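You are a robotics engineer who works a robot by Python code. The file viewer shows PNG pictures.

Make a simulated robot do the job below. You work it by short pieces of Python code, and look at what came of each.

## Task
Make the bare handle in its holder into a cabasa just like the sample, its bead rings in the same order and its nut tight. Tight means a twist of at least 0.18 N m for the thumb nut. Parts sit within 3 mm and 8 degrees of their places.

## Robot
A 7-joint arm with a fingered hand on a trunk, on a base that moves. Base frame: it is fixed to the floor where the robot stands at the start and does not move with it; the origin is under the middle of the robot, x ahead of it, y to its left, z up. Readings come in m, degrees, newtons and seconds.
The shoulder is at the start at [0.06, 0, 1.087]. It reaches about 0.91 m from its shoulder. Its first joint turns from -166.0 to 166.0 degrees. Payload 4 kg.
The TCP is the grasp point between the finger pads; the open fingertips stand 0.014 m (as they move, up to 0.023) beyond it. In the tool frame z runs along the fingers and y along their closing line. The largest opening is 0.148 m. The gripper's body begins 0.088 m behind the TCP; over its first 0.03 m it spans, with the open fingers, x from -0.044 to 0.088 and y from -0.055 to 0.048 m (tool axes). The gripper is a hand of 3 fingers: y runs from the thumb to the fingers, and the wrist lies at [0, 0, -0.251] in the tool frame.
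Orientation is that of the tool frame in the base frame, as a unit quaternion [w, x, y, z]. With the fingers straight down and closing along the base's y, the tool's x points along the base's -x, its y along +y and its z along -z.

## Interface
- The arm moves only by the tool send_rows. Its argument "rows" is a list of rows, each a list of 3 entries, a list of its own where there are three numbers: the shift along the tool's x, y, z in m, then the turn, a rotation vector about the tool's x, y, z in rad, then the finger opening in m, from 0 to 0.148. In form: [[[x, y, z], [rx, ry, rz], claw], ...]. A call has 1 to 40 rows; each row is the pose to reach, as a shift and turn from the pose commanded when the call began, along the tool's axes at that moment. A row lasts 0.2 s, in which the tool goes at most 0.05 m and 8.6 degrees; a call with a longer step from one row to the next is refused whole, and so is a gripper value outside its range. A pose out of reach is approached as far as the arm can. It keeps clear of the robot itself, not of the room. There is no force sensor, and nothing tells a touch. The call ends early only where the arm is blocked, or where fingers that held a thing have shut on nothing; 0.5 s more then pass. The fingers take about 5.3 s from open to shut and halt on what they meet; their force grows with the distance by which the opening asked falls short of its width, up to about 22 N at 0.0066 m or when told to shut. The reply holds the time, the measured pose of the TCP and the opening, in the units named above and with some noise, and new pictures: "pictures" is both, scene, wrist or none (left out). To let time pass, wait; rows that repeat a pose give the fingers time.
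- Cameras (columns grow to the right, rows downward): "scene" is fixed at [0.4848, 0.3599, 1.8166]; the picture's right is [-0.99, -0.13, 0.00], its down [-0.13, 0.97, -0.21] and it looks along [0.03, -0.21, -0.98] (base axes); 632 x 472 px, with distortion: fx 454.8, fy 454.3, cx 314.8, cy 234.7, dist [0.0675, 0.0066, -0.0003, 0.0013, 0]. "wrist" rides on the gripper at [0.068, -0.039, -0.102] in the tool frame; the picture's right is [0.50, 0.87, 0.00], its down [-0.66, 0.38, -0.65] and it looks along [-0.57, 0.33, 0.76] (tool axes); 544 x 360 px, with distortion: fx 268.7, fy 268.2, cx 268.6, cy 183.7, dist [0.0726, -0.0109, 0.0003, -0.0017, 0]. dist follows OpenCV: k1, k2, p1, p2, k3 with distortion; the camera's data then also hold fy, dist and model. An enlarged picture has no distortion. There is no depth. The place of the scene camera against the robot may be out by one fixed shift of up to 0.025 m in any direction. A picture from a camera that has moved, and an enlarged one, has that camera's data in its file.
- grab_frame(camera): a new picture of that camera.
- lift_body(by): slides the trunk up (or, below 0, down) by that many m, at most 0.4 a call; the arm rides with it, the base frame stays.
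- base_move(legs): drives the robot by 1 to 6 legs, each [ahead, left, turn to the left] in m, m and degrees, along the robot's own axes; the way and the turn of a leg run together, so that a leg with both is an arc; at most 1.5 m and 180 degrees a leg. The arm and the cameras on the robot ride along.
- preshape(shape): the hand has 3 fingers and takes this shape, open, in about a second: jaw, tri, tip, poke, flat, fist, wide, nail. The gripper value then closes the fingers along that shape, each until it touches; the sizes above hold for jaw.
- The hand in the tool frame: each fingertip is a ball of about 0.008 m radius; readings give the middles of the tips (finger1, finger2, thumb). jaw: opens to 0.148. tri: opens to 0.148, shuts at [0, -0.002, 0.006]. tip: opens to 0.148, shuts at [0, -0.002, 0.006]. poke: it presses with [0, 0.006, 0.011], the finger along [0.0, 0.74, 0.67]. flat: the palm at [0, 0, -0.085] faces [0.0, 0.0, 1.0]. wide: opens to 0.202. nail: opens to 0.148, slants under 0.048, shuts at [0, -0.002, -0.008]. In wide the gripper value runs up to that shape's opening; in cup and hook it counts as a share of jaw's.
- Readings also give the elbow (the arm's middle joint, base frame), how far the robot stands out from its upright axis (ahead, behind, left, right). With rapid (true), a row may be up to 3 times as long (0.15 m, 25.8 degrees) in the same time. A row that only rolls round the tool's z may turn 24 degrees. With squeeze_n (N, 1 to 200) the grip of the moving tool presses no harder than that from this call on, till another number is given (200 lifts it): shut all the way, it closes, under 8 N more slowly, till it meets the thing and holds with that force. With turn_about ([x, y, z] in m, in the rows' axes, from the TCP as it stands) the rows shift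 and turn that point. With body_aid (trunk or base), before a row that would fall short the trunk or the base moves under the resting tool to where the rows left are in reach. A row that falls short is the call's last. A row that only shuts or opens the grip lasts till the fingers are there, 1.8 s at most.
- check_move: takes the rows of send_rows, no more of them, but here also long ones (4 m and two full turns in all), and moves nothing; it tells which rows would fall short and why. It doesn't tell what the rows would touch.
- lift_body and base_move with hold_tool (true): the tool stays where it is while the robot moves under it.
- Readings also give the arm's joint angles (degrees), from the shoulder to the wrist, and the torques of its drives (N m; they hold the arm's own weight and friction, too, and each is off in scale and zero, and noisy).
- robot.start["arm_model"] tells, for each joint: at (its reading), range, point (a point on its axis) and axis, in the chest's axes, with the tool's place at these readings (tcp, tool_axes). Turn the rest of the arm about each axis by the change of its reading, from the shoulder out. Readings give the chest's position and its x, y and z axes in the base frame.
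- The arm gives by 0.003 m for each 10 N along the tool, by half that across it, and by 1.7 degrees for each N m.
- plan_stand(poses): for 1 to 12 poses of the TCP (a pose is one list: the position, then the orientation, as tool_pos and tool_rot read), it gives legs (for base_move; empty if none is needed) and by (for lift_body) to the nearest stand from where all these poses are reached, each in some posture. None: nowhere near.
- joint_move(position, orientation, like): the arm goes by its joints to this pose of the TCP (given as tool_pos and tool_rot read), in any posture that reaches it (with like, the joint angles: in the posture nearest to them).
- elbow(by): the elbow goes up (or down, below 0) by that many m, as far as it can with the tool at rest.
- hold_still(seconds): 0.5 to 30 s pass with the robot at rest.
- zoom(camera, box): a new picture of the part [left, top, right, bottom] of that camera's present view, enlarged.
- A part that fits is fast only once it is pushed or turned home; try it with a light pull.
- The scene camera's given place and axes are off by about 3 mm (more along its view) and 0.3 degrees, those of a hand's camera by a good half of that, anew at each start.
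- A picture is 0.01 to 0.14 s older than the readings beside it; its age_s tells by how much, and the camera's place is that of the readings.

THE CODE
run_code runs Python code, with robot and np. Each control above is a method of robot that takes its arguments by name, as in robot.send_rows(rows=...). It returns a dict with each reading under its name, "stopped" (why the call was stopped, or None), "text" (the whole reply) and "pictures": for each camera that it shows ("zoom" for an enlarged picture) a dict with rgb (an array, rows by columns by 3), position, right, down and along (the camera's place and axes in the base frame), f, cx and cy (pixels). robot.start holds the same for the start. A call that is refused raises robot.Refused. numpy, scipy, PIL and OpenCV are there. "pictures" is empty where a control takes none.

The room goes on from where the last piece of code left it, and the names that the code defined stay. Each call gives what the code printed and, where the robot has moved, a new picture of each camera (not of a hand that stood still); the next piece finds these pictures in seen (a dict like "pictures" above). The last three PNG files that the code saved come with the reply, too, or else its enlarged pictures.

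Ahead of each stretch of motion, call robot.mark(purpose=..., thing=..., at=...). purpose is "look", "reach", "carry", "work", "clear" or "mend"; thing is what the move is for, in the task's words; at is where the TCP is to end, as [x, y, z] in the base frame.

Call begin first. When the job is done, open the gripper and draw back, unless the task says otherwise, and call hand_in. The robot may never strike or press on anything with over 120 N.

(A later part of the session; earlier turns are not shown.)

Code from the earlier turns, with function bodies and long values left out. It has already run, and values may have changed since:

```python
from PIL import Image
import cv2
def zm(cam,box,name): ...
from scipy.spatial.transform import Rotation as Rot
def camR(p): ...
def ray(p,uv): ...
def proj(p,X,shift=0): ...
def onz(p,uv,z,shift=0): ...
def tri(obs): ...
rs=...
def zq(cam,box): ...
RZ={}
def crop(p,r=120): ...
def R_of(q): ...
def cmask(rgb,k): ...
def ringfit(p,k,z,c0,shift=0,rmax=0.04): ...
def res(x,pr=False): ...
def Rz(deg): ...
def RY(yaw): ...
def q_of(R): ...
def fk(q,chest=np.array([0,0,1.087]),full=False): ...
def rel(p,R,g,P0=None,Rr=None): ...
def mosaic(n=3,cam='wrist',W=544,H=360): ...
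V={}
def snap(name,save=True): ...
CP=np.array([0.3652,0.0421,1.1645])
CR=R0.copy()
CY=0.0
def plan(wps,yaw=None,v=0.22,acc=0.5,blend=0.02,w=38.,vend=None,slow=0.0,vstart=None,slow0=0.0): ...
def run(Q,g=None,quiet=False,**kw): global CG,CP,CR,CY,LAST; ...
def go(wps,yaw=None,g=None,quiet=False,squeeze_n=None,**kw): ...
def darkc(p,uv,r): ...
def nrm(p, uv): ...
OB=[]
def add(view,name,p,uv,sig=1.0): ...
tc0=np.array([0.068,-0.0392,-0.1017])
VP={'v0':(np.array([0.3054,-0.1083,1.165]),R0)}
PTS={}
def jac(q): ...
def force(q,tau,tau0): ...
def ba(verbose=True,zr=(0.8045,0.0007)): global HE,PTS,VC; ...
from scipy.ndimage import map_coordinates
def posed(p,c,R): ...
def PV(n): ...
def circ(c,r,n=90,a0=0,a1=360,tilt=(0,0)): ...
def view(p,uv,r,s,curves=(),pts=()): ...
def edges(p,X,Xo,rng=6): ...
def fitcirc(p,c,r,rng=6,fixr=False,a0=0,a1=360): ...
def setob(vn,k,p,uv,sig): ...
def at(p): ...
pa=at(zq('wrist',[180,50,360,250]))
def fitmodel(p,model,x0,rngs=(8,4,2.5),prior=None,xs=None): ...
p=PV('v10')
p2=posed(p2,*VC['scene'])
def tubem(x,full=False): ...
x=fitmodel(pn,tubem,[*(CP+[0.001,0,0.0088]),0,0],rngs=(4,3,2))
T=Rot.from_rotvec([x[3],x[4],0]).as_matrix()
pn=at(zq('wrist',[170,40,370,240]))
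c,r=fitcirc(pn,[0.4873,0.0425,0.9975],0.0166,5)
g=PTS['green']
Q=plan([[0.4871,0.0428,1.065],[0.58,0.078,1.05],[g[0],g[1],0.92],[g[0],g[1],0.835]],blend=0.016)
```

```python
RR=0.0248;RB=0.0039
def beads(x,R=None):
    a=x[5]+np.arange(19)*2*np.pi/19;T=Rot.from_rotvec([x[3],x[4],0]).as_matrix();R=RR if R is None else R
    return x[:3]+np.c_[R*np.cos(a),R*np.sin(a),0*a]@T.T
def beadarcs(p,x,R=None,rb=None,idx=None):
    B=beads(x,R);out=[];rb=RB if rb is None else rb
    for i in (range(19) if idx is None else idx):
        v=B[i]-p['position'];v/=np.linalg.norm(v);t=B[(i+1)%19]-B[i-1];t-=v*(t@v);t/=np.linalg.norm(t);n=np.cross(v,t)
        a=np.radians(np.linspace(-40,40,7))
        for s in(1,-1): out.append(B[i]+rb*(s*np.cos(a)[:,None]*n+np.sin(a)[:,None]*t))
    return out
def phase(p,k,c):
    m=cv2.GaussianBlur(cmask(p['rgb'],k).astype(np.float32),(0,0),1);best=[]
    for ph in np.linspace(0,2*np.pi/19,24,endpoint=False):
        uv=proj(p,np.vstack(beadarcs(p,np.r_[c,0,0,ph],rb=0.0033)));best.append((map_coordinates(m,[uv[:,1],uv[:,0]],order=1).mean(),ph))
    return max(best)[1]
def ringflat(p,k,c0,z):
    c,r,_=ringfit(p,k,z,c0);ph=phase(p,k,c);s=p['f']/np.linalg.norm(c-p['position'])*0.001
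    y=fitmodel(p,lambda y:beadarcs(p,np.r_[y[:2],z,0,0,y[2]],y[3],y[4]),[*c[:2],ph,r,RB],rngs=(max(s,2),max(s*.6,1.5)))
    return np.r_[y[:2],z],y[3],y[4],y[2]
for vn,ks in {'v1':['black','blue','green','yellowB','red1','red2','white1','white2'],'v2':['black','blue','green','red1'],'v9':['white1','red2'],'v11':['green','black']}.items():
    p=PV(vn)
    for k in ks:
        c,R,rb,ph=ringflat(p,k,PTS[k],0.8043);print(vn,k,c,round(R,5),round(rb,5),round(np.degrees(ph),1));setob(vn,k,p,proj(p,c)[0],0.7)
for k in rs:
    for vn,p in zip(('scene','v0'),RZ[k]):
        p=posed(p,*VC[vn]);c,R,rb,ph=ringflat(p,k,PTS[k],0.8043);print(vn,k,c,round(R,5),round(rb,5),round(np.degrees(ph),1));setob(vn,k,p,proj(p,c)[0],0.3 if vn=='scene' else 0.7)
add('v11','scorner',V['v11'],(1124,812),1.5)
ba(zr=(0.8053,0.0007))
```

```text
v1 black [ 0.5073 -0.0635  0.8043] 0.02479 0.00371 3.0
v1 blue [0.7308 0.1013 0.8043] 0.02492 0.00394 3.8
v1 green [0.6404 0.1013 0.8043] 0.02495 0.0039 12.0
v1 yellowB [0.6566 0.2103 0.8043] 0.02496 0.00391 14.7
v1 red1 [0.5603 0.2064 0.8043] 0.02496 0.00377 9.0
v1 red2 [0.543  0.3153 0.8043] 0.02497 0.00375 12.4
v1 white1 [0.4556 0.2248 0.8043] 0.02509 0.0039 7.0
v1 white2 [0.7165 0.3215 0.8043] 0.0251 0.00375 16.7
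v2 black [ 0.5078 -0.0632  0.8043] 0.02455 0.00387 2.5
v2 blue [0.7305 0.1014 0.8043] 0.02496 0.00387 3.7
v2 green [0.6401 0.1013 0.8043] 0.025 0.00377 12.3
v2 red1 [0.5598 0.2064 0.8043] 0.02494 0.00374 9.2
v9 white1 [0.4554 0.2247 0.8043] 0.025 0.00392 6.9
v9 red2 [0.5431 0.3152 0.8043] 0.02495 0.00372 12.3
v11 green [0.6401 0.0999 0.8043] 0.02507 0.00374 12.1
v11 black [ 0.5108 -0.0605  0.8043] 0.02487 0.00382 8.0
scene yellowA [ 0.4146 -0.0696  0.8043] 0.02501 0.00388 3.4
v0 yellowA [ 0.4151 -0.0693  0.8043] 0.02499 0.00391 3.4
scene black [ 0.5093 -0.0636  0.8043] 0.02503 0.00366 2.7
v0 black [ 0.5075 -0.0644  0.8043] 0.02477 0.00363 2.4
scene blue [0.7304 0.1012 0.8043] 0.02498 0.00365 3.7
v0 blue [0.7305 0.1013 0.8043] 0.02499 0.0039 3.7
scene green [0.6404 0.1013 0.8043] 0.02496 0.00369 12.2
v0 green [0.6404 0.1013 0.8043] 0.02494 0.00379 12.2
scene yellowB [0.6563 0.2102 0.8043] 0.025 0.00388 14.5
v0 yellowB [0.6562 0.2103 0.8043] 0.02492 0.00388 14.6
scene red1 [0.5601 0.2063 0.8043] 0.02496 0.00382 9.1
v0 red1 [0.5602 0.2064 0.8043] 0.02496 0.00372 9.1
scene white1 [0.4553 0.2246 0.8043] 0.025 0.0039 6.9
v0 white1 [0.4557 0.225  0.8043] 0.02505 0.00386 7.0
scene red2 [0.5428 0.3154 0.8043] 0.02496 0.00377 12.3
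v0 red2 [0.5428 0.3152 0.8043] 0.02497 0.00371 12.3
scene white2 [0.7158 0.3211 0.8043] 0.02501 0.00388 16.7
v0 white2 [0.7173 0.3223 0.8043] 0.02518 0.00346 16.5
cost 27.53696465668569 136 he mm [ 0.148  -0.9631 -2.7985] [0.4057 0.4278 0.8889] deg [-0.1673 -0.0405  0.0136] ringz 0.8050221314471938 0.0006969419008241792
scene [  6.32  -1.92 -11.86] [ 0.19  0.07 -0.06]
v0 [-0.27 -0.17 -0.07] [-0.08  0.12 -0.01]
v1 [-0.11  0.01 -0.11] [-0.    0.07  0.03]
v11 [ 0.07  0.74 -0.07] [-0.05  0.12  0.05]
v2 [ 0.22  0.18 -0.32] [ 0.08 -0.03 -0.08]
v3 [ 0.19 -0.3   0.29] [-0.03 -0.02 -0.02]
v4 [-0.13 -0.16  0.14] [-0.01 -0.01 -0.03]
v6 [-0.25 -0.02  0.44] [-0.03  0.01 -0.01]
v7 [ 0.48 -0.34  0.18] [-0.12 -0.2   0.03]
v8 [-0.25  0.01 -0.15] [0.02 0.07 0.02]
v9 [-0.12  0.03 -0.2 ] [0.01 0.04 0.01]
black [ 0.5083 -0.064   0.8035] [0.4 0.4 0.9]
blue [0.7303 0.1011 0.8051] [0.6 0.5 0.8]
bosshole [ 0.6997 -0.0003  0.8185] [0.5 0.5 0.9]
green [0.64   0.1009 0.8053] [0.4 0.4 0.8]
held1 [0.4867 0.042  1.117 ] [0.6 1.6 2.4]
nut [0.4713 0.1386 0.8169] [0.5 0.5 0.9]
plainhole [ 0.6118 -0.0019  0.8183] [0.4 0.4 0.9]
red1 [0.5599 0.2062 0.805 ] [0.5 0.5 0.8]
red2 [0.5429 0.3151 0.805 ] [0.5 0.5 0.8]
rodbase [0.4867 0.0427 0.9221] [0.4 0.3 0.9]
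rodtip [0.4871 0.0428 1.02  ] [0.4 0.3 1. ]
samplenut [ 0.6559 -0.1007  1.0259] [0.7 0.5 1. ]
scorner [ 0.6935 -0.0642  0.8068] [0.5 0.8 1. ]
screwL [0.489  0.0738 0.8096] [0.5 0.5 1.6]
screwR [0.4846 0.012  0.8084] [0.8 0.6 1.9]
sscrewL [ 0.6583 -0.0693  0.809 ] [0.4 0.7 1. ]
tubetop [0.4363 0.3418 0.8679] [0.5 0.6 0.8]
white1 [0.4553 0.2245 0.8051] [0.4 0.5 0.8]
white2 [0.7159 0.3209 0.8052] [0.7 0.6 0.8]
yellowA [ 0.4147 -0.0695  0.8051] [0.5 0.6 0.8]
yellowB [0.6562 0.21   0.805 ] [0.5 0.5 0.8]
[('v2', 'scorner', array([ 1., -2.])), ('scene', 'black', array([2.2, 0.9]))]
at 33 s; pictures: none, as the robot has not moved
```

```python
RR=0.02495;RB=0.0038
OB[:]=[(o[0],o[1],o[2],o[3]*3) if o[1]=='black' else o for o in OB if not(o[0]=='v11' and o[1]=='black')]
ba(False,zr=(0.8053,0.0007));print(HE[0]-tc0,PTS['rodtip'],PTS['green'])
def ringpose(k,c0,p=None,show='a.png',skip=True):
    p=at(zq('wrist',[175,75,365,200])) if p is None else p
    c,r,_=ringfit(p,k,c0[2],c0,rmax=0.036)
    c=p['position']+(c-p['position'])*np.clip((RR+0.0001)/r,0.97,1.03)
    ph=phase(p,k,c);x=np.r_[c,0,0,ph]
    az=np.degrees(ph)+np.arange(19)*360/19-(CY+210)
    idx=[i for i in range(19) if not skip or min(abs((az[i]-a+180)%360-180) for a in(68,-68,180))>(14 if abs((az[i])%360-180)<40 else 22)]
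    x=fitmodel(p,lambda x:beadarcs(p,x[:6],rb=x[6],idx=idx),np.r_[x,RB],rngs=(6,3,2));
    print(k,'centre-TCP mm',np.round((x[:3]-CP)*1000,2),'tilt',np.round(np.degrees(x[3:5]),1),'phase',round(np.degrees(x[5])%(360/19),1),'rb',round(x[6],5))
    if show: Image.fromarray(view(p,(272,179),200,2,beadarcs(p,x[:6],rb=x[6],idx=idx))).save(show)
    return x
Q=plan([[0.6401,0.1003,0.8148]],v=0.06,acc=0.15)
run(np.vstack([Q,Q[-1]]),[0.065]*len(Q)+[0],squeeze_n=5)
x=ringpose('green',CP-[0,0,0.01])
```

```text
[ 0.     -0.0009 -0.0023] [0.4871 0.0429 1.0195] [0.6401 0.1011 0.805 ]
t 35.8 cmd [0.6401 0.1003 0.8148] -135.0 err mm [-0.4  0.2  0. ] deg [-0.04  0.11  0.13] grip 0.0512 stopped None
  tips [[0.0286, 0.0173, 0.0059], [-0.0288, 0.0162, 0.0061], [0.0001, -0.0332, 0.0059]] q [-2.8, 49.5, -12.1, 88.8, 13.4, 43.1, 29.9] tau [-0.01, -15.74, -0.79, -4.18, -0.03, 0.17, -0.01] elbow [0.4, 0.1558, 1.2785] chest [0.061, 0.1505, 1.0863]
green centre-TCP mm [  0.69   0.2  -10.68] tilt [0.3 0.5] phase 13.2 rb 0.00373
at 36 s; pictures: scene, wrist, a.png
```

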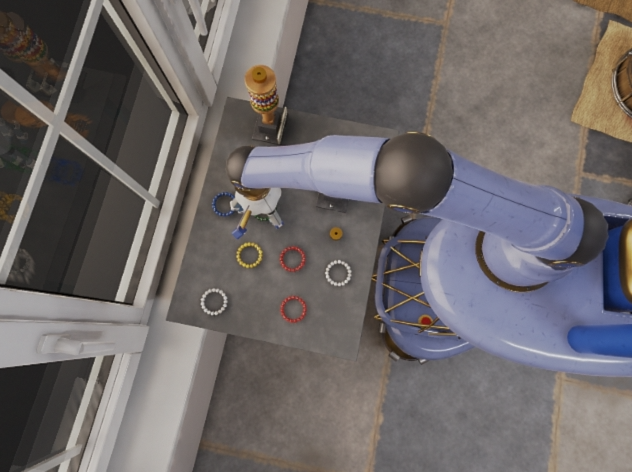

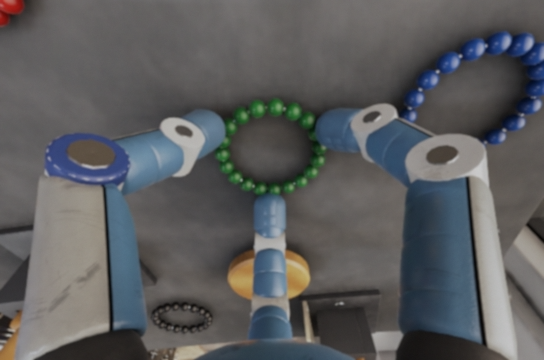

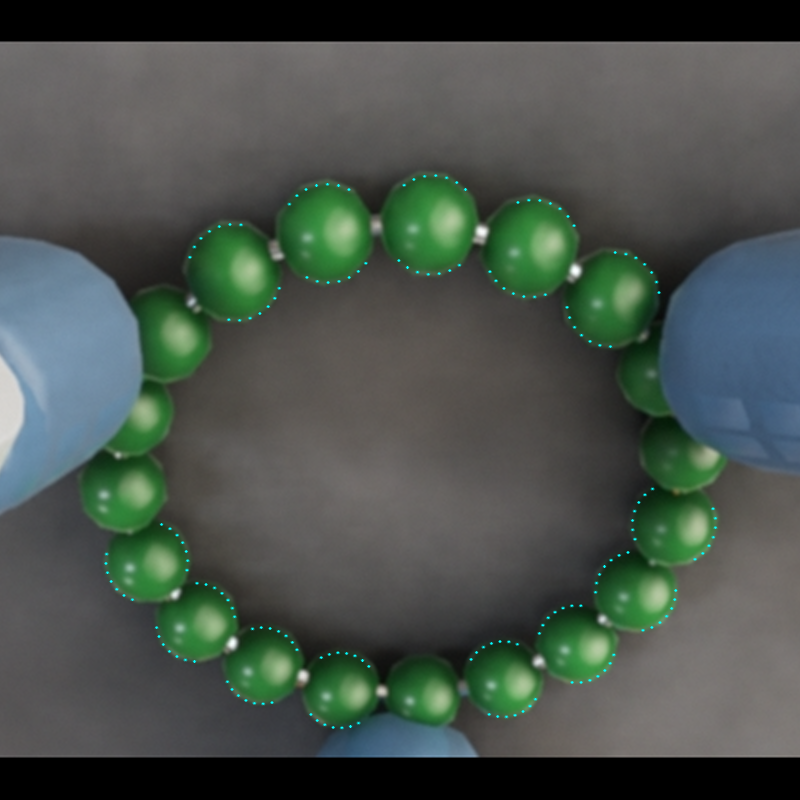

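```python
robot.mark(purpose='carry',thing='green bead ring',at=[0.4871,0.043,0.947])
go([[0.6401,0.1003,0.827]],v=0.04,acc=0.1)
x=ringpose('green',CP-[0,0,0.011])
```

```text
t 37.1 cmd [0.6401 0.1003 0.827 ] -135.0 err mm [ 0.7 -0.1 -1.1] deg [-0.04  0.11  0.13] grip 0.0344 stopped stopped in row 4: the held thing left the tool; the commanded pose is now the measured one
  tips [[0.021, 0.0119, 0.006], [-0.0201, 0.0117, 0.0054], [-0.0002, -0.0248, 0.0054]] q [-2.9, 48.4, -12.4, 88.7, 13.1, 44.4, 30.1] tau [-0.01, -16.72, -1.09, -5.03, -0.04, 0.03, 0.02] elbow [0.3961, 0.1562, 1.2847] chest [0.0611, 0.1506, 1.0862]
EXTRA {'stopped in row 4': 'the held thing left the tool; the commanded pose is now the measured one'}
time: 37.1
tool_pos: [0.6408, 0.1002, 0.8259]
tool_rot: [0.0, 0.924, 0.384, -0.001]
grip_width: 0.0344
shape: jaw
fingertips: [[0.021, 0.0119, 0.006], [-0.0201, 0.0117, 0.0054], [-0.0002, -0.0248, 0.0054]]
joint angles: [-2.9, 48.4, -12.4, 88.7, 13.1, 44.4, 30.1]
joint torques: [-0.01, -16.72, -1.09, -5.03, -0.04, 0.03, 0.02]
elbow: [0.3961, 0.1562, 1.2847]
joints allow a turn about the tool's z of: [170.0, -250.0]
trunk travel left (down, up): [-0.522, 0.068]
robot x, y, heading: [0.0601, 0.1506, -0.1]
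stands out: [0.646, 0.342, 0.328, 0.288]
chest position: [0.0611, 0.1506, 1.0862]
chest axes: [[1.0, 0.0, -0.0001], [0.0, 1.0, -0.0001], [0.0001, 0.0001, 1.0]]
stopped in row 4: the held thing left the tool; the commanded pose is now the measured one
Traceback (most recent call last):
  File "code33", line 3, in <module>
    go([[0.6401,0.1003,0.827]],v=0.04,acc=0.1)
    ~~^^^^^^^^^^^^^^^^^^^^^^^^^^^^^^^^^^^^^^^^
  File "code11", line 47, in go
    return run(plan(wps,yaw,**kw),g,quiet,**k2)
  File "code11", line 43, in run
    print(r['text']);raise RuntimeError('stopped')
                     ^^^^^^^^^^^^^^^^^^^^^^^^^^^^^
RuntimeError: stopped
at 37 s; pictures: scene, wrist
```

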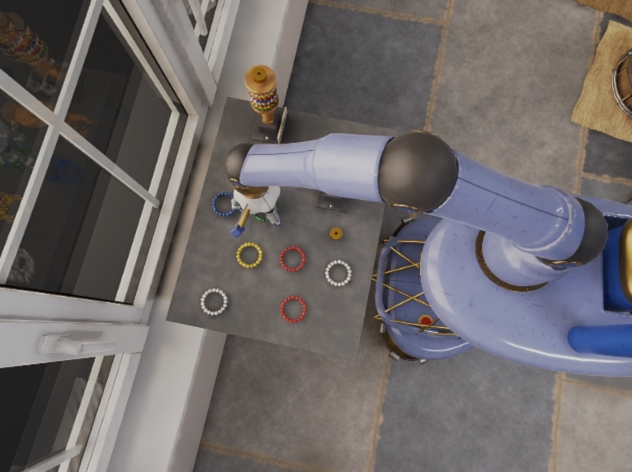

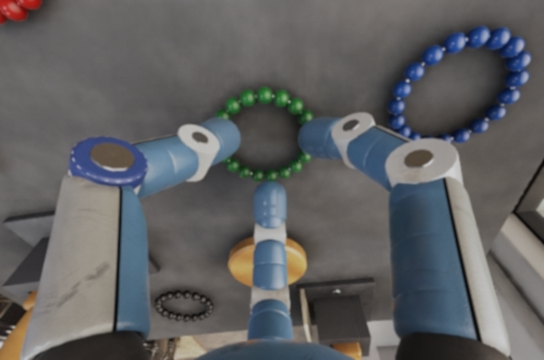

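```python
CP=np.array([0.6404,0.1003,0.8262])
p=snap('v12',False);p=PV('v12')
def sil(p,c,r,n=40):
    v=c-p['position'];v/=np.linalg.norm(v);t=np.cross(v,[0.3,0.2,1]);t/=np.linalg.norm(t);m=np.cross(v,t);a=np.linspace(0,2*np.pi,n,endpoint=False)
    return c+r*(np.cos(a)[:,None]*m+np.sin(a)[:,None]*t)
ims=[]
for vn in('v11','v12'):
    p=PV(vn);T=p['CP']+np.array(p['read']['fingertips'])@p['CR'].T
    ims.append(np.hstack([view(p,proj(p,T[i])[0]+[0,20],110,2.4,[sil(p,T[i],0.008)]) for i in(2,1,0)]))
Image.fromarray(np.vstack(ims)).save('a.png')
print(ringflat(PV('v12'),'green',PTS['green'],0.805))
ba(False,zr=(0.8053,0.1));print(HE[0]-tc0,PTS['rodtip'],PTS['green'])
ba(False,zr=(0.8053,0.0007))
zm('scene',[215,165,305,245],'s_a')
```

```text
(array([0.6383, 0.1024, 0.805 ]), np.float64(0.024858756165490648), np.float64(0.0037362870129197968), np.float64(0.3033724003339139))
[ 0.     -0.0009 -0.0001] [0.4871 0.0429 1.0173] [0.6402 0.101  0.8026]
s_a (472, 632, 3) {'position': array([0.4848, 0.3599, 1.8166]), 'right': array([-0.9916, -0.1294,  0.    ]), 'down': array([-0.1264,  0.9689, -0.2129]), 'along': array([ 0.0275, -0.2111, -0.9771]), 'f': 2688.6, 'cx': 639.1, 'cy': 411.5, 'age_s': 0.037}
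at 38 s; pictures: a.png, s_a.png
```

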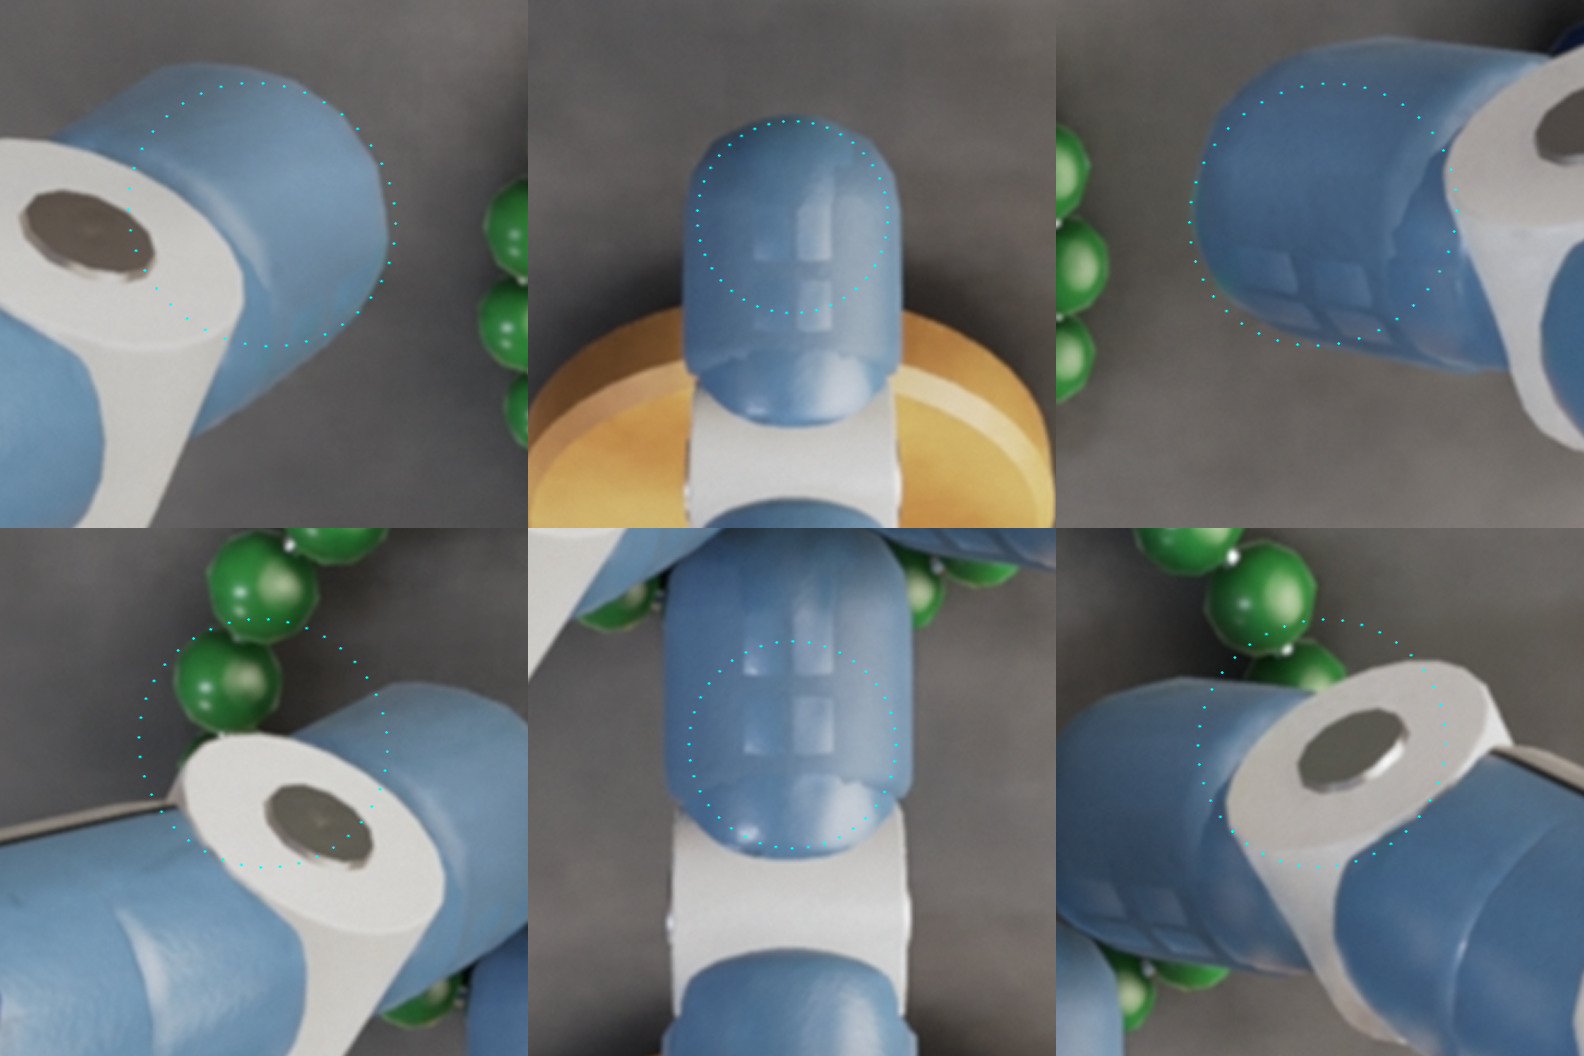

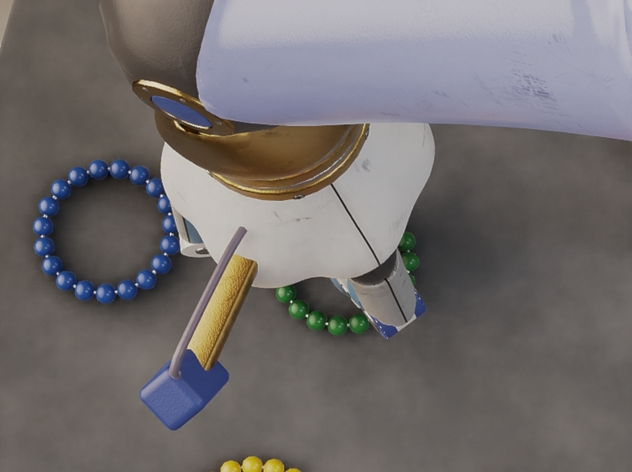

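```python
robot.mark(purpose='mend',thing='green bead ring',at=[0.6383,0.1024,0.812])
go([[0.6383,0.1024,0.845]],g=0.03,v=0.08,acc=0.3)
r=robot.preshape(shape='nail');LAST=r;print(r['text'])
CG=min(r['grip_width'],0.148)
```

```text
t 39.1 cmd [0.6383 0.1024 0.845 ] -135.0 err mm [-0.4 -0.7  0.6] deg [-0.04  0.11  0.13] grip 0.0296 stopped None
  tips [[0.0202, 0.011, 0.0062], [-0.0202, 0.0112, 0.006], [0.0006, -0.0233, 0.0064]] q [-3.5, 45.9, -12.8, 89.5, 12.7, 46.0, 30.6] tau [0.04, -16.04, -1.12, -5.2, -0.02, 0.1, -0.03] elbow [0.3874, 0.1578, 1.2962] chest [0.0611, 0.1505, 1.0863]
time: 40.0
tool_pos: [0.6379, 0.1017, 0.8453]
tool_rot: [0.0, 0.924, 0.384, -0.001]
grip_width: 0.1383
shape: nail
fingertips: [[0.0697, 0.0406, 0.0072], [-0.0684, 0.04, 0.0063], [-0.0001, -0.0806, 0.0063]]
joint angles: [-3.5, 45.9, -12.8, 89.5, 12.7, 46.1, 30.6]
joint torques: [-0.04, -16.47, -1.09, -5.06, -0.03, 0.0, 0.0]
elbow: [0.3842, 0.1599, 1.2943]
trunk travel left (down, up): [-0.522, 0.068]
robot x, y, heading: [0.0601, 0.1506, -0.1]
stands out: [0.667, 0.342, 0.328, 0.288]
chest position: [0.0611, 0.1505, 1.0863]
chest axes: [[1.0, -0.0001, -0.0001], [0.0001, 1.0, -0.0001], [0.0001, 0.0001, 1.0]]
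at 40 s; pictures: scene, wrist
```

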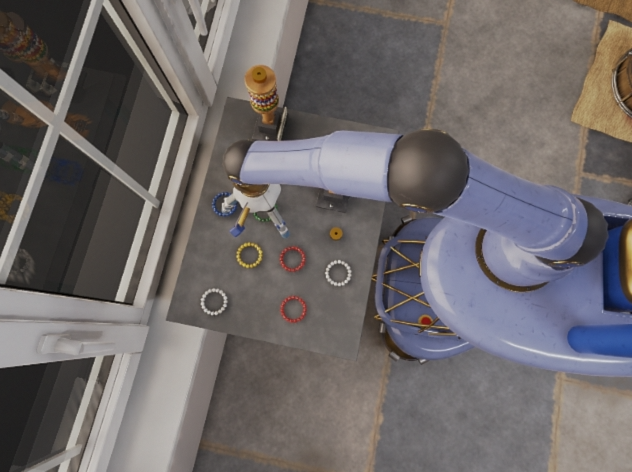

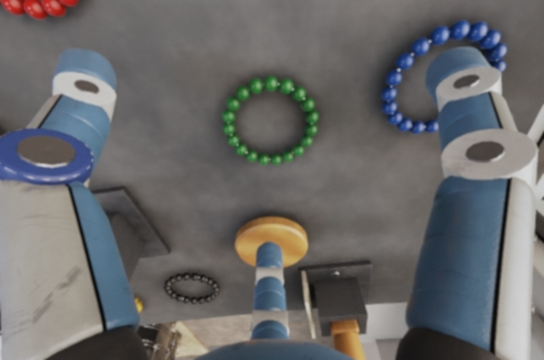

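```python
ims=[];NS={}
for g in(0.072,0.063,0.056):
    run([[*CP,CY]]*(2 if g>0.07 else 1),g,squeeze_n=10)
    p=at(zq('wrist',[90,50,450,290]));NS[g]=(p,LAST['fingertips'],LAST['grip_width']);ims.append(p['rgb'])
Image.fromarray(np.hstack(ims)).save('a.png')
snap('v13')
```

```text
t 42.5 cmd [0.6383 0.1024 0.845 ] -135.0 err mm [-0.4 -0.7  0.3] deg [-0.04  0.11  0.13] grip 0.0718 stopped None
  tips [[0.0369, 0.0211, 0.0064], [-0.0374, 0.0222, 0.0056], [-0.0003, -0.0443, 0.0066]] q [-3.5, 45.9, -12.8, 89.5, 12.7, 46.1, 30.6] tau [0.06, -16.49, -1.02, -5.14, -0.03, 0.02, 0.02] elbow [0.3842, 0.1599, 1.2943] chest [0.0611, 0.1505, 1.0863]
t 43.7 cmd [0.6383 0.1024 0.845 ] -135.0 err mm [-0.4 -0.7  0.3] deg [-0.04  0.11  0.13] grip 0.0635 stopped None
  tips [[0.0344, 0.0188, 0.0004], [-0.0341, 0.0189, 0.0005], [-0.0002, -0.039, 0.0005]] q [-3.5, 45.9, -12.8, 89.5, 12.7, 46.1, 30.6] tau [0.04, -16.55, -0.93, -5.12, -0.03, 0.03, 0.0] elbow [0.3842, 0.1599, 1.2943] chest [0.0611, 0.1505, 1.0863]
t 44.9 cmd [0.6383 0.1024 0.845 ] -135.0 err mm [-0.4 -0.7  0.3] deg [-0.04  0.11  0.13] grip 0.0558 stopped None
  tips [[0.0308, 0.0185, -0.003], [-0.0305, 0.0181, -0.0027], [0.0004, -0.0364, -0.0031]] q [-3.5, 45.9, -12.8, 89.5, 12.7, 46.1, 30.6] tau [-0.04, -16.32, -0.91, -5.03, -0.03, 0.01, 0.0] elbow [0.3842, 0.1599, 1.2943] chest [0.0611, 0.1505, 1.0863]
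at 45 s; pictures: scene, wrist, a.png, v13.png
```

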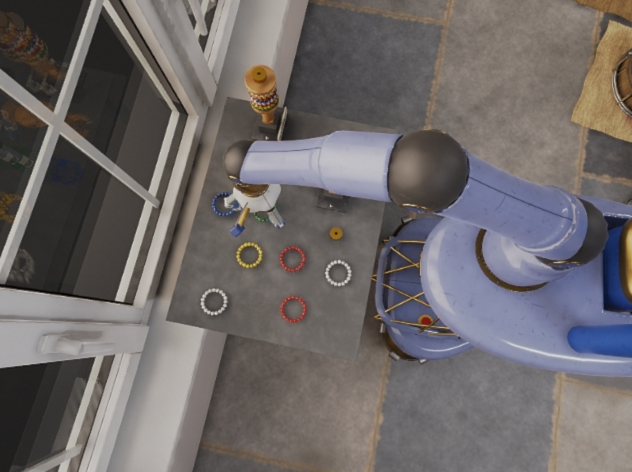

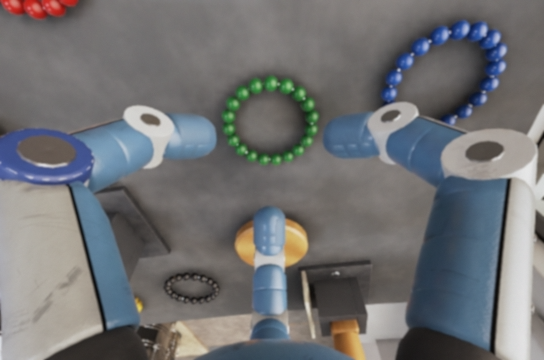

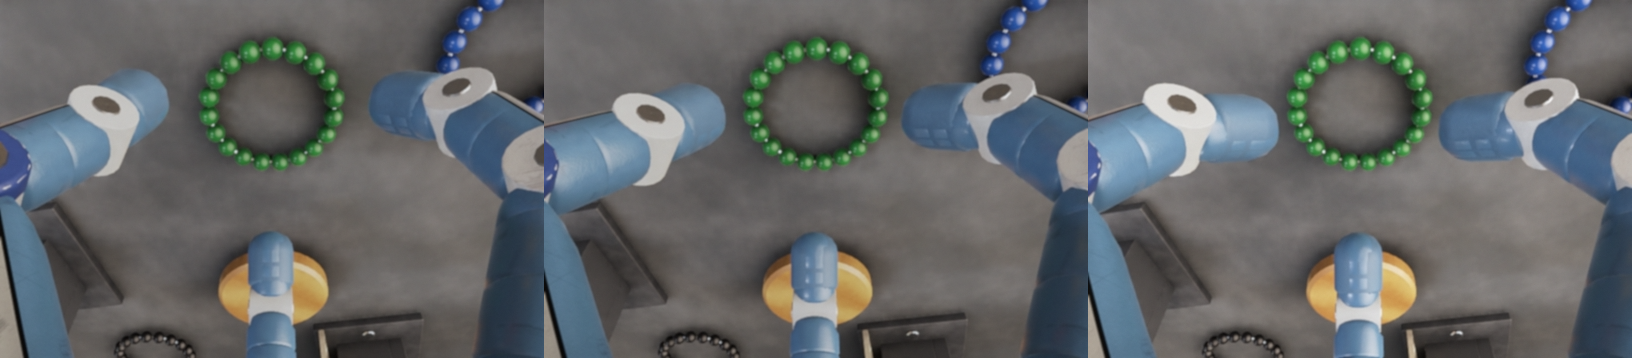

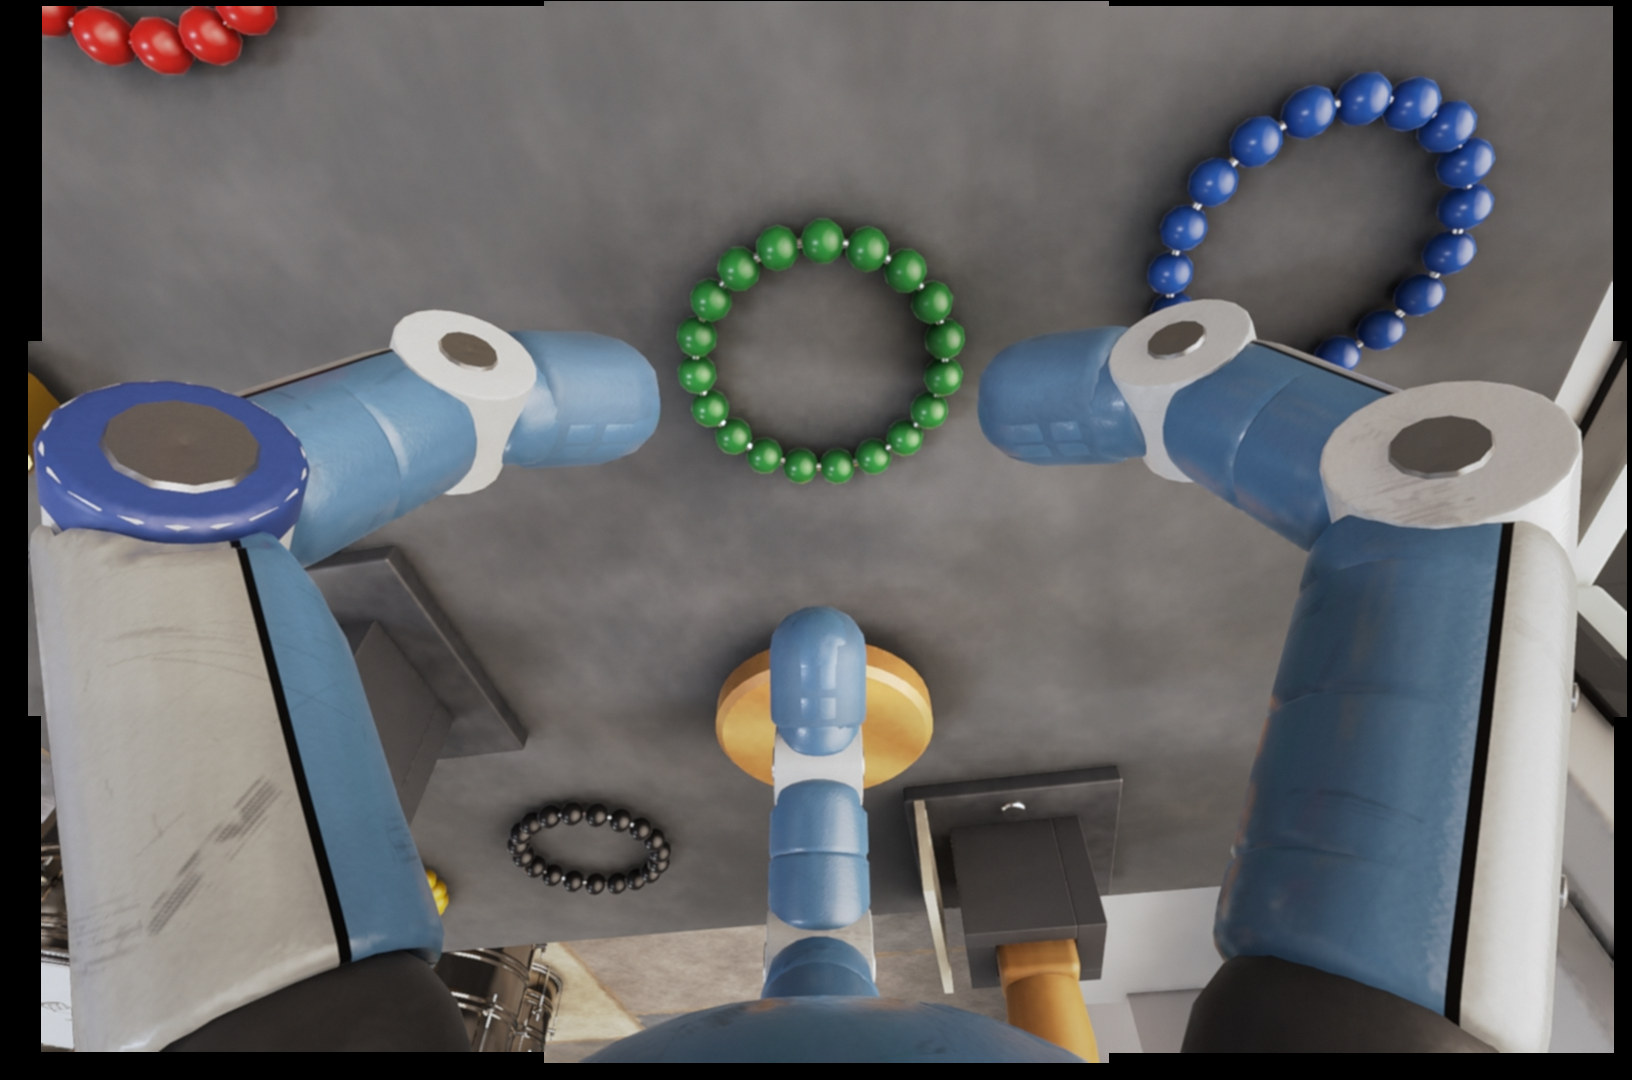

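```python
print(ringflat(PV('v13'),'green',[0.6383,0.1024],0.805))
go([[0.6385,0.1023,0.8112]],g=0.064,v=0.06,acc=0.15)
p=at(zq('wrist',[150,65,390,225]));x=ringpose('green',[0.6385,0.1023,0.805],p)
```

```text
(array([0.6389, 0.1024, 0.805 ]), np.float64(0.024802764544399687), np.float64(0.0036759120983364947), np.float64(0.3048794752297337))
t 46.2 cmd [0.6385 0.1023 0.8112] -135.0 err mm [1.2 0.2 0. ] deg [-0.04  0.11  0.13] grip 0.063 stopped None
  tips [[0.0347, 0.0199, 0.0007], [-0.0354, 0.0196, 0.0011], [-0.0001, -0.0387, 0.0012]] q [-2.9, 49.9, -12.0, 89.0, 13.4, 42.6, 30.1] tau [0.11, -17.38, -0.85, -4.55, -0.01, -0.07, -0.04] elbow [0.3968, 0.159, 1.2774] chest [0.0612, 0.1505, 1.0863]
green centre-TCP mm [-0.72 -0.46 -6.62] tilt [0.6 0.5] phase 17.2 rb 0.00369
at 46 s; pictures: scene, wrist, a.png
```

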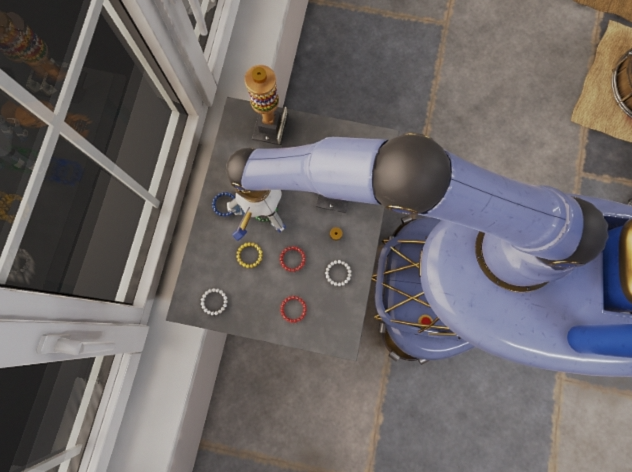

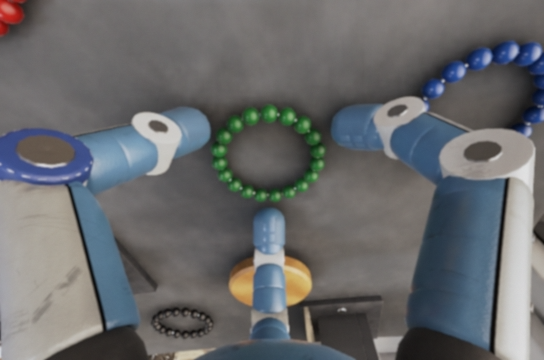

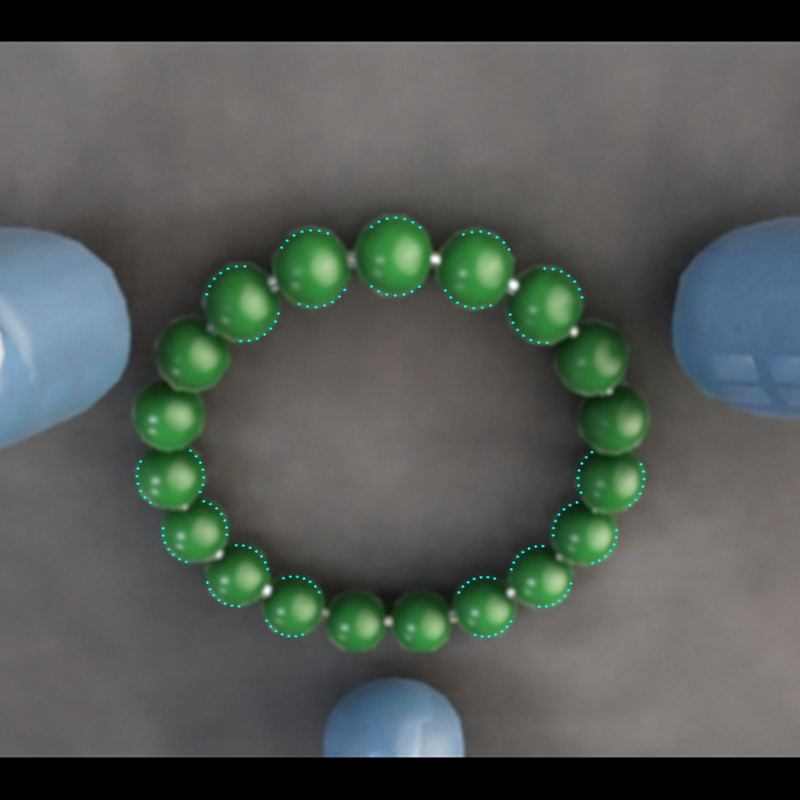

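```python
run([[0.6383,0.1023,0.8087,CY],[0.6381,0.1023,0.8058,CY]],[0.060,0.056],squeeze_n=8)
p=at(zq('wrist',[150,65,390,225]));x=ringpose('green',[0.6385,0.1023,0.805],p)
```

```text
t 47.1 cmd [0.6381 0.1023 0.8058] -135.0 err mm [-1.7  0.1  2.8] deg [-0.09  0.21  0.13] grip 0.0593 stopped None
  tips [[0.0293, 0.0164, -0.0016], [-0.0292, 0.0159, -0.002], [0.0001, -0.0338, -0.0016]] q [-2.8, 50.2, -11.8, 89.3, 13.6, 42.1, 30.0] tau [0.27, -15.28, -1.03, -4.52, -0.06, -0.21, 0.01] elbow [0.4037, 0.1572, 1.2746] chest [0.0609, 0.1506, 1.0863]
green centre-TCP mm [-0.49  0.09 -2.97] tilt [0.3 0.6] phase 18.0 rb 0.00369
at 47 s; pictures: scene, wrist, a.png
```

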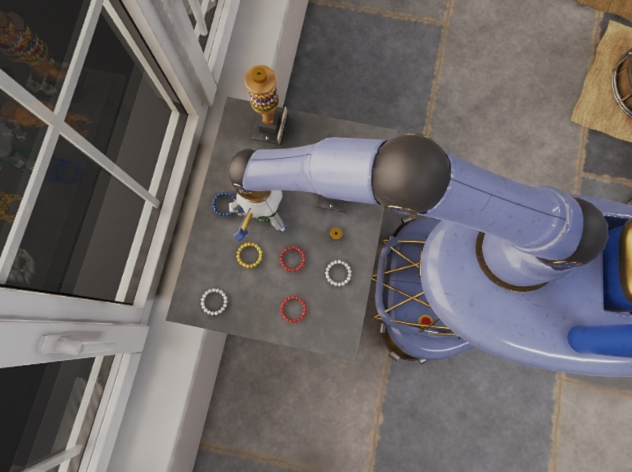

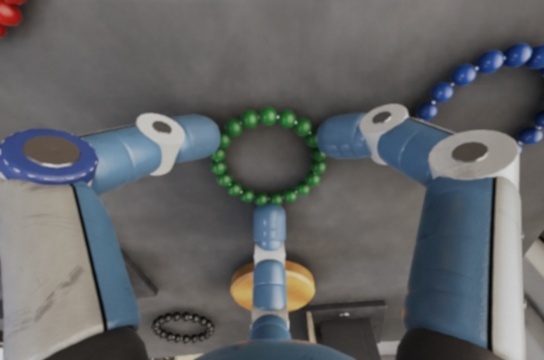

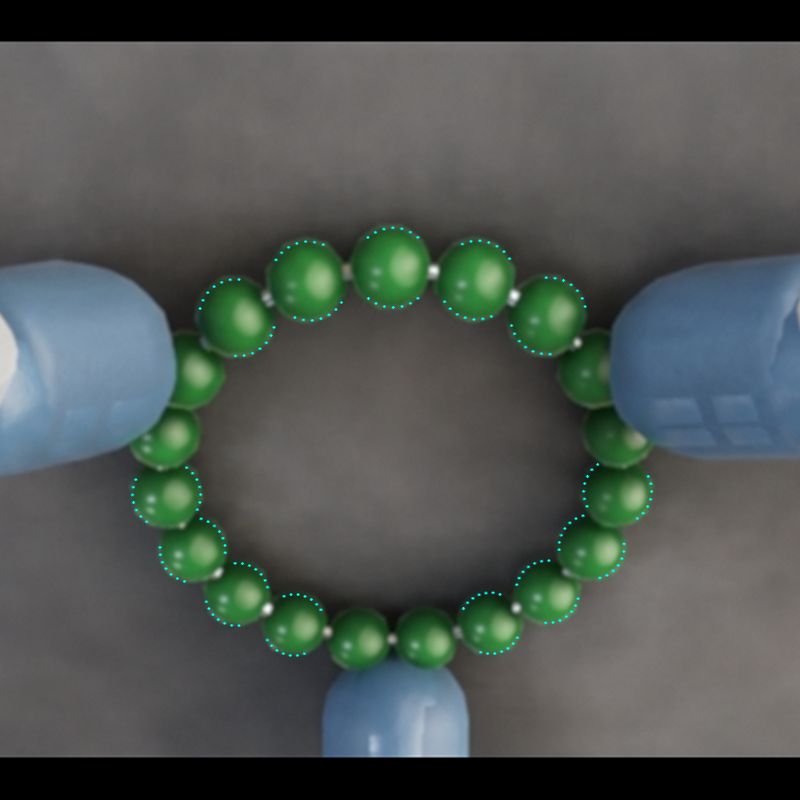

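```python
run([[*CP,CY]],0,squeeze_n=5)
p=at(zq('wrist',[150,65,390,225]));x=ringpose('green',CP-[0,0,0.002],p)
```

```text
t 47.4 cmd [0.6381 0.1023 0.8058] -135.0 err mm [-1.6 -0.1  2.5] deg [-0.09  0.21  0.13] grip 0.0577 stopped None
  tips [[0.0293, 0.0164, -0.0016], [-0.0291, 0.0171, -0.0022], [0.0001, -0.034, -0.0021]] q [-2.8, 50.2, -11.8, 89.3, 13.5, 42.0, 30.0] tau [0.15, -15.95, -1.12, -4.19, -0.08, -0.17, 0.0] elbow [0.4037, 0.1572, 1.2746] chest [0.061, 0.1506, 1.0863]
green centre-TCP mm [-0.61  0.26 -2.55] tilt [0.3 0.6] phase 18.1 rb 0.0037
at 47 s; pictures: scene, wrist, a.png
```

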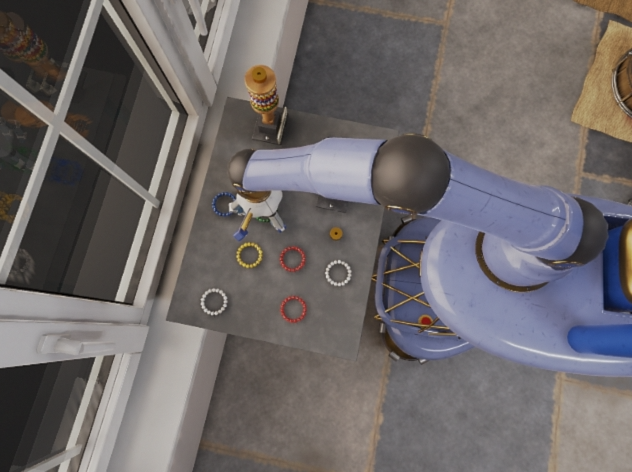

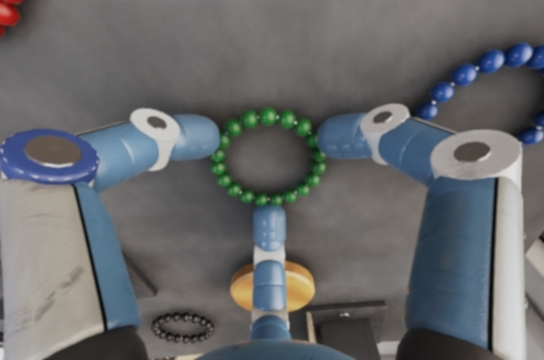

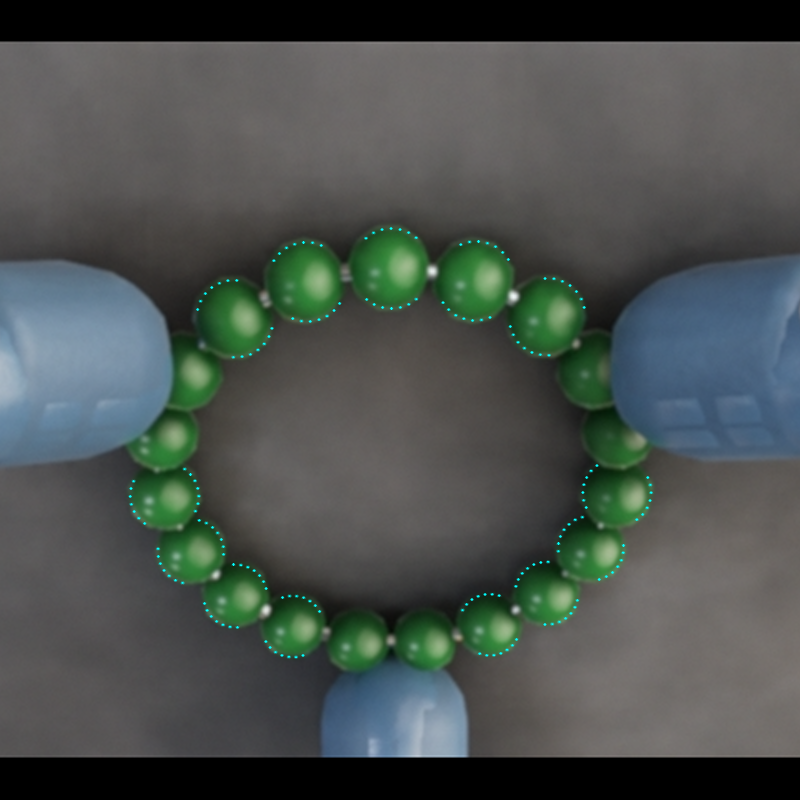

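```python
robot.mark(purpose='carry',thing='green bead ring',at=[0.4871,0.043,0.94])
run([[*CP[:2],0.810,CY],[*CP[:2],0.818,CY]])
p=at(zq('wrist',[150,65,390,225]));x=ringpose('green',CP-[0,0,0.003],p)
```

```text
t 48.3 cmd [0.6381 0.1023 0.818 ] -135.0 err mm [ 0.1 -0.9  0.8] deg [-0.04  0.11  0.13] grip 0.0533 stopped None
  tips [[0.0267, 0.015, -0.0039], [-0.0271, 0.0153, -0.0056], [-0.0002, -0.0335, -0.0046]] q [-3.0, 49.0, -12.1, 89.4, 13.3, 43.1, 30.1] tau [-0.11, -16.38, -0.98, -5.1, -0.03, 0.12, 0.03] elbow [0.3974, 0.1571, 1.283] chest [0.0612, 0.1505, 1.0862]
green centre-TCP mm [ 0.55  3.98 -7.69] tilt [0.2 1. ] phase 17.6 rb 0.00281
at 48 s; pictures: scene, wrist, a.png
```

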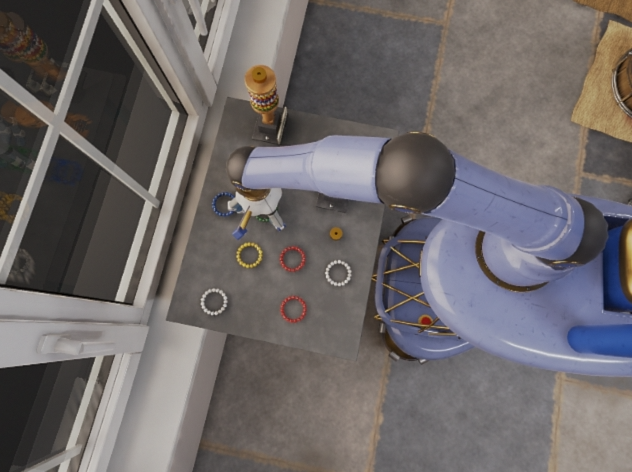

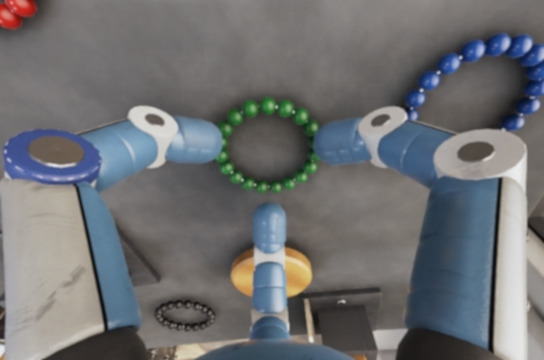

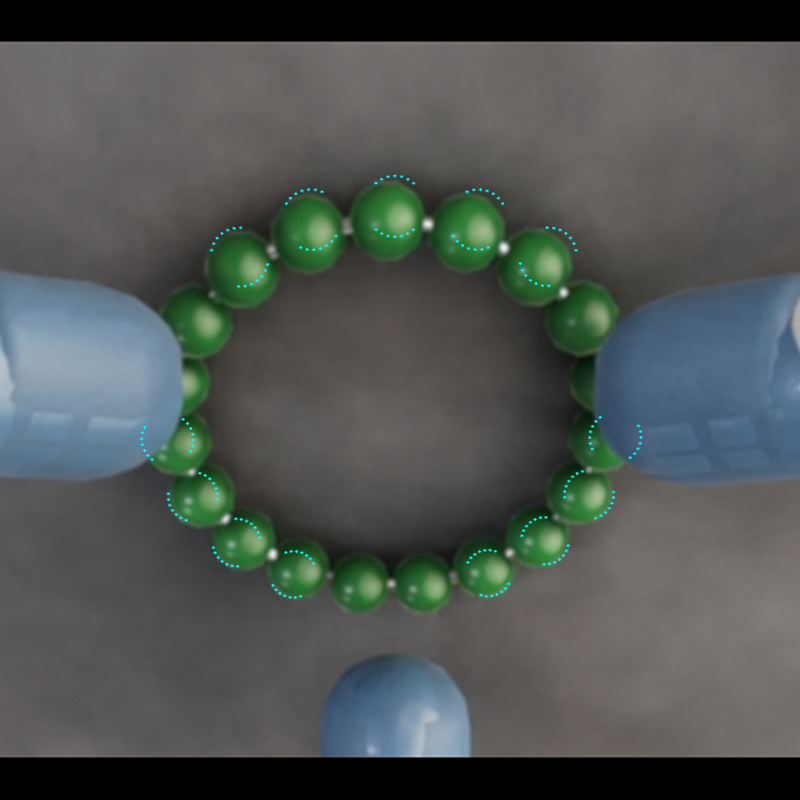

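```python
snap('v14');p=PV('v14')
print(ringflat(p,'green',[0.6383,0.1024],0.805))
def toolcam(p): return posed(p,HE[0],HE[1])
def hub(p,uv,off):
    r=ray(toolcam(p),uv)[0];t=(off-HE[0][0])/r[0];X=HE[0]+t*r;return np.round(np.array([-X[1],X[2]])*1000,1)
for vn,d,m in [('v1',(233,240),(191,444)),('v2',(383,308),(139,443)),('v3',(470,344),(201,443)),('v11',(504,357),(235,443)),('v9',(547,373),(284,446)),('v7',(551,379),(283,447)),('v10',(612,404),(353,457)),('v13',(468,348),(181,441))]:
    print(vn,V[vn]['read']['grip_width'],'tip',V[vn]['read']['fingertips'][2],'dip',hub(V[vn],d,0.0095),'pip',hub(V[vn],m,0.011))
zm('wrist',[170,90,280,170],'w_a');zm('wrist',[225,150,315,260],'w_b')
```

```text
(array([0.6373, 0.1017, 0.805 ]), np.float64(0.025518828395028018), np.float64(0.003725654036384708), np.float64(0.32195438386866176))
v1 0.1478 tip [0.0002, -0.0814, 0.006] dip [ 77.6 -18.2] pip [ 65.4 -49.5]
v2 0.1032 tip [0.0007, -0.0605, 0.0055] dip [ 62.3 -18.3] pip [ 68.  -51.3]
v3 0.0799 tip [0.0, -0.0479, 0.0056] dip [ 52.8 -17.6] pip [ 64.9 -49. ]
v11 0.0682 tip [0.0008, -0.0424, 0.0063] dip [ 48.9 -17.2] pip [ 63.1 -47.7]
v9 0.0556 tip [-0.0003, -0.0359, 0.0061] dip [ 43.8 -16.5] pip [ 60.1 -45.9]
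v7 0.056 tip [0.0, -0.0353, 0.0044] dip [ 43.1 -17.3] pip [ 60.1 -46.1]
v10 0.0371 tip [-0.0003, -0.0252, 0.0051] dip [ 35.5 -16.8] pip [ 55.2 -44.1]
v13 0.0558 tip [0.0004, -0.0364, -0.0031] dip [ 52.7 -18.6] pip [ 66.1 -49.6]
w_a (358, 544, 3) {'position': array([0.6582, 0.1773, 0.9178]), 'right': array([ 0.9662, -0.2576, -0.0023]), 'down': array([-0.1932, -0.7305,  0.655 ]), 'along': array([-0.1704, -0.6325, -0.7556]), 'f': 1211.5, 'cx': 466.1, 'cy': 419.7, 'age_s': 0.034}
w_b (358, 544, 3) {'position': array([0.6582, 0.1773, 0.9178]), 'right': array([ 0.9662, -0.2576, -0.0023]), 'down': array([-0.1932, -0.7305,  0.655 ]), 'along': array([-0.1704, -0.6325, -0.7556]), 'f': 877.9, 'cx': 267.2, 'cy': 110.1, 'age_s': 0.034}
at 50 s; pictures: v14.png, w_a.png, w_b.png
```

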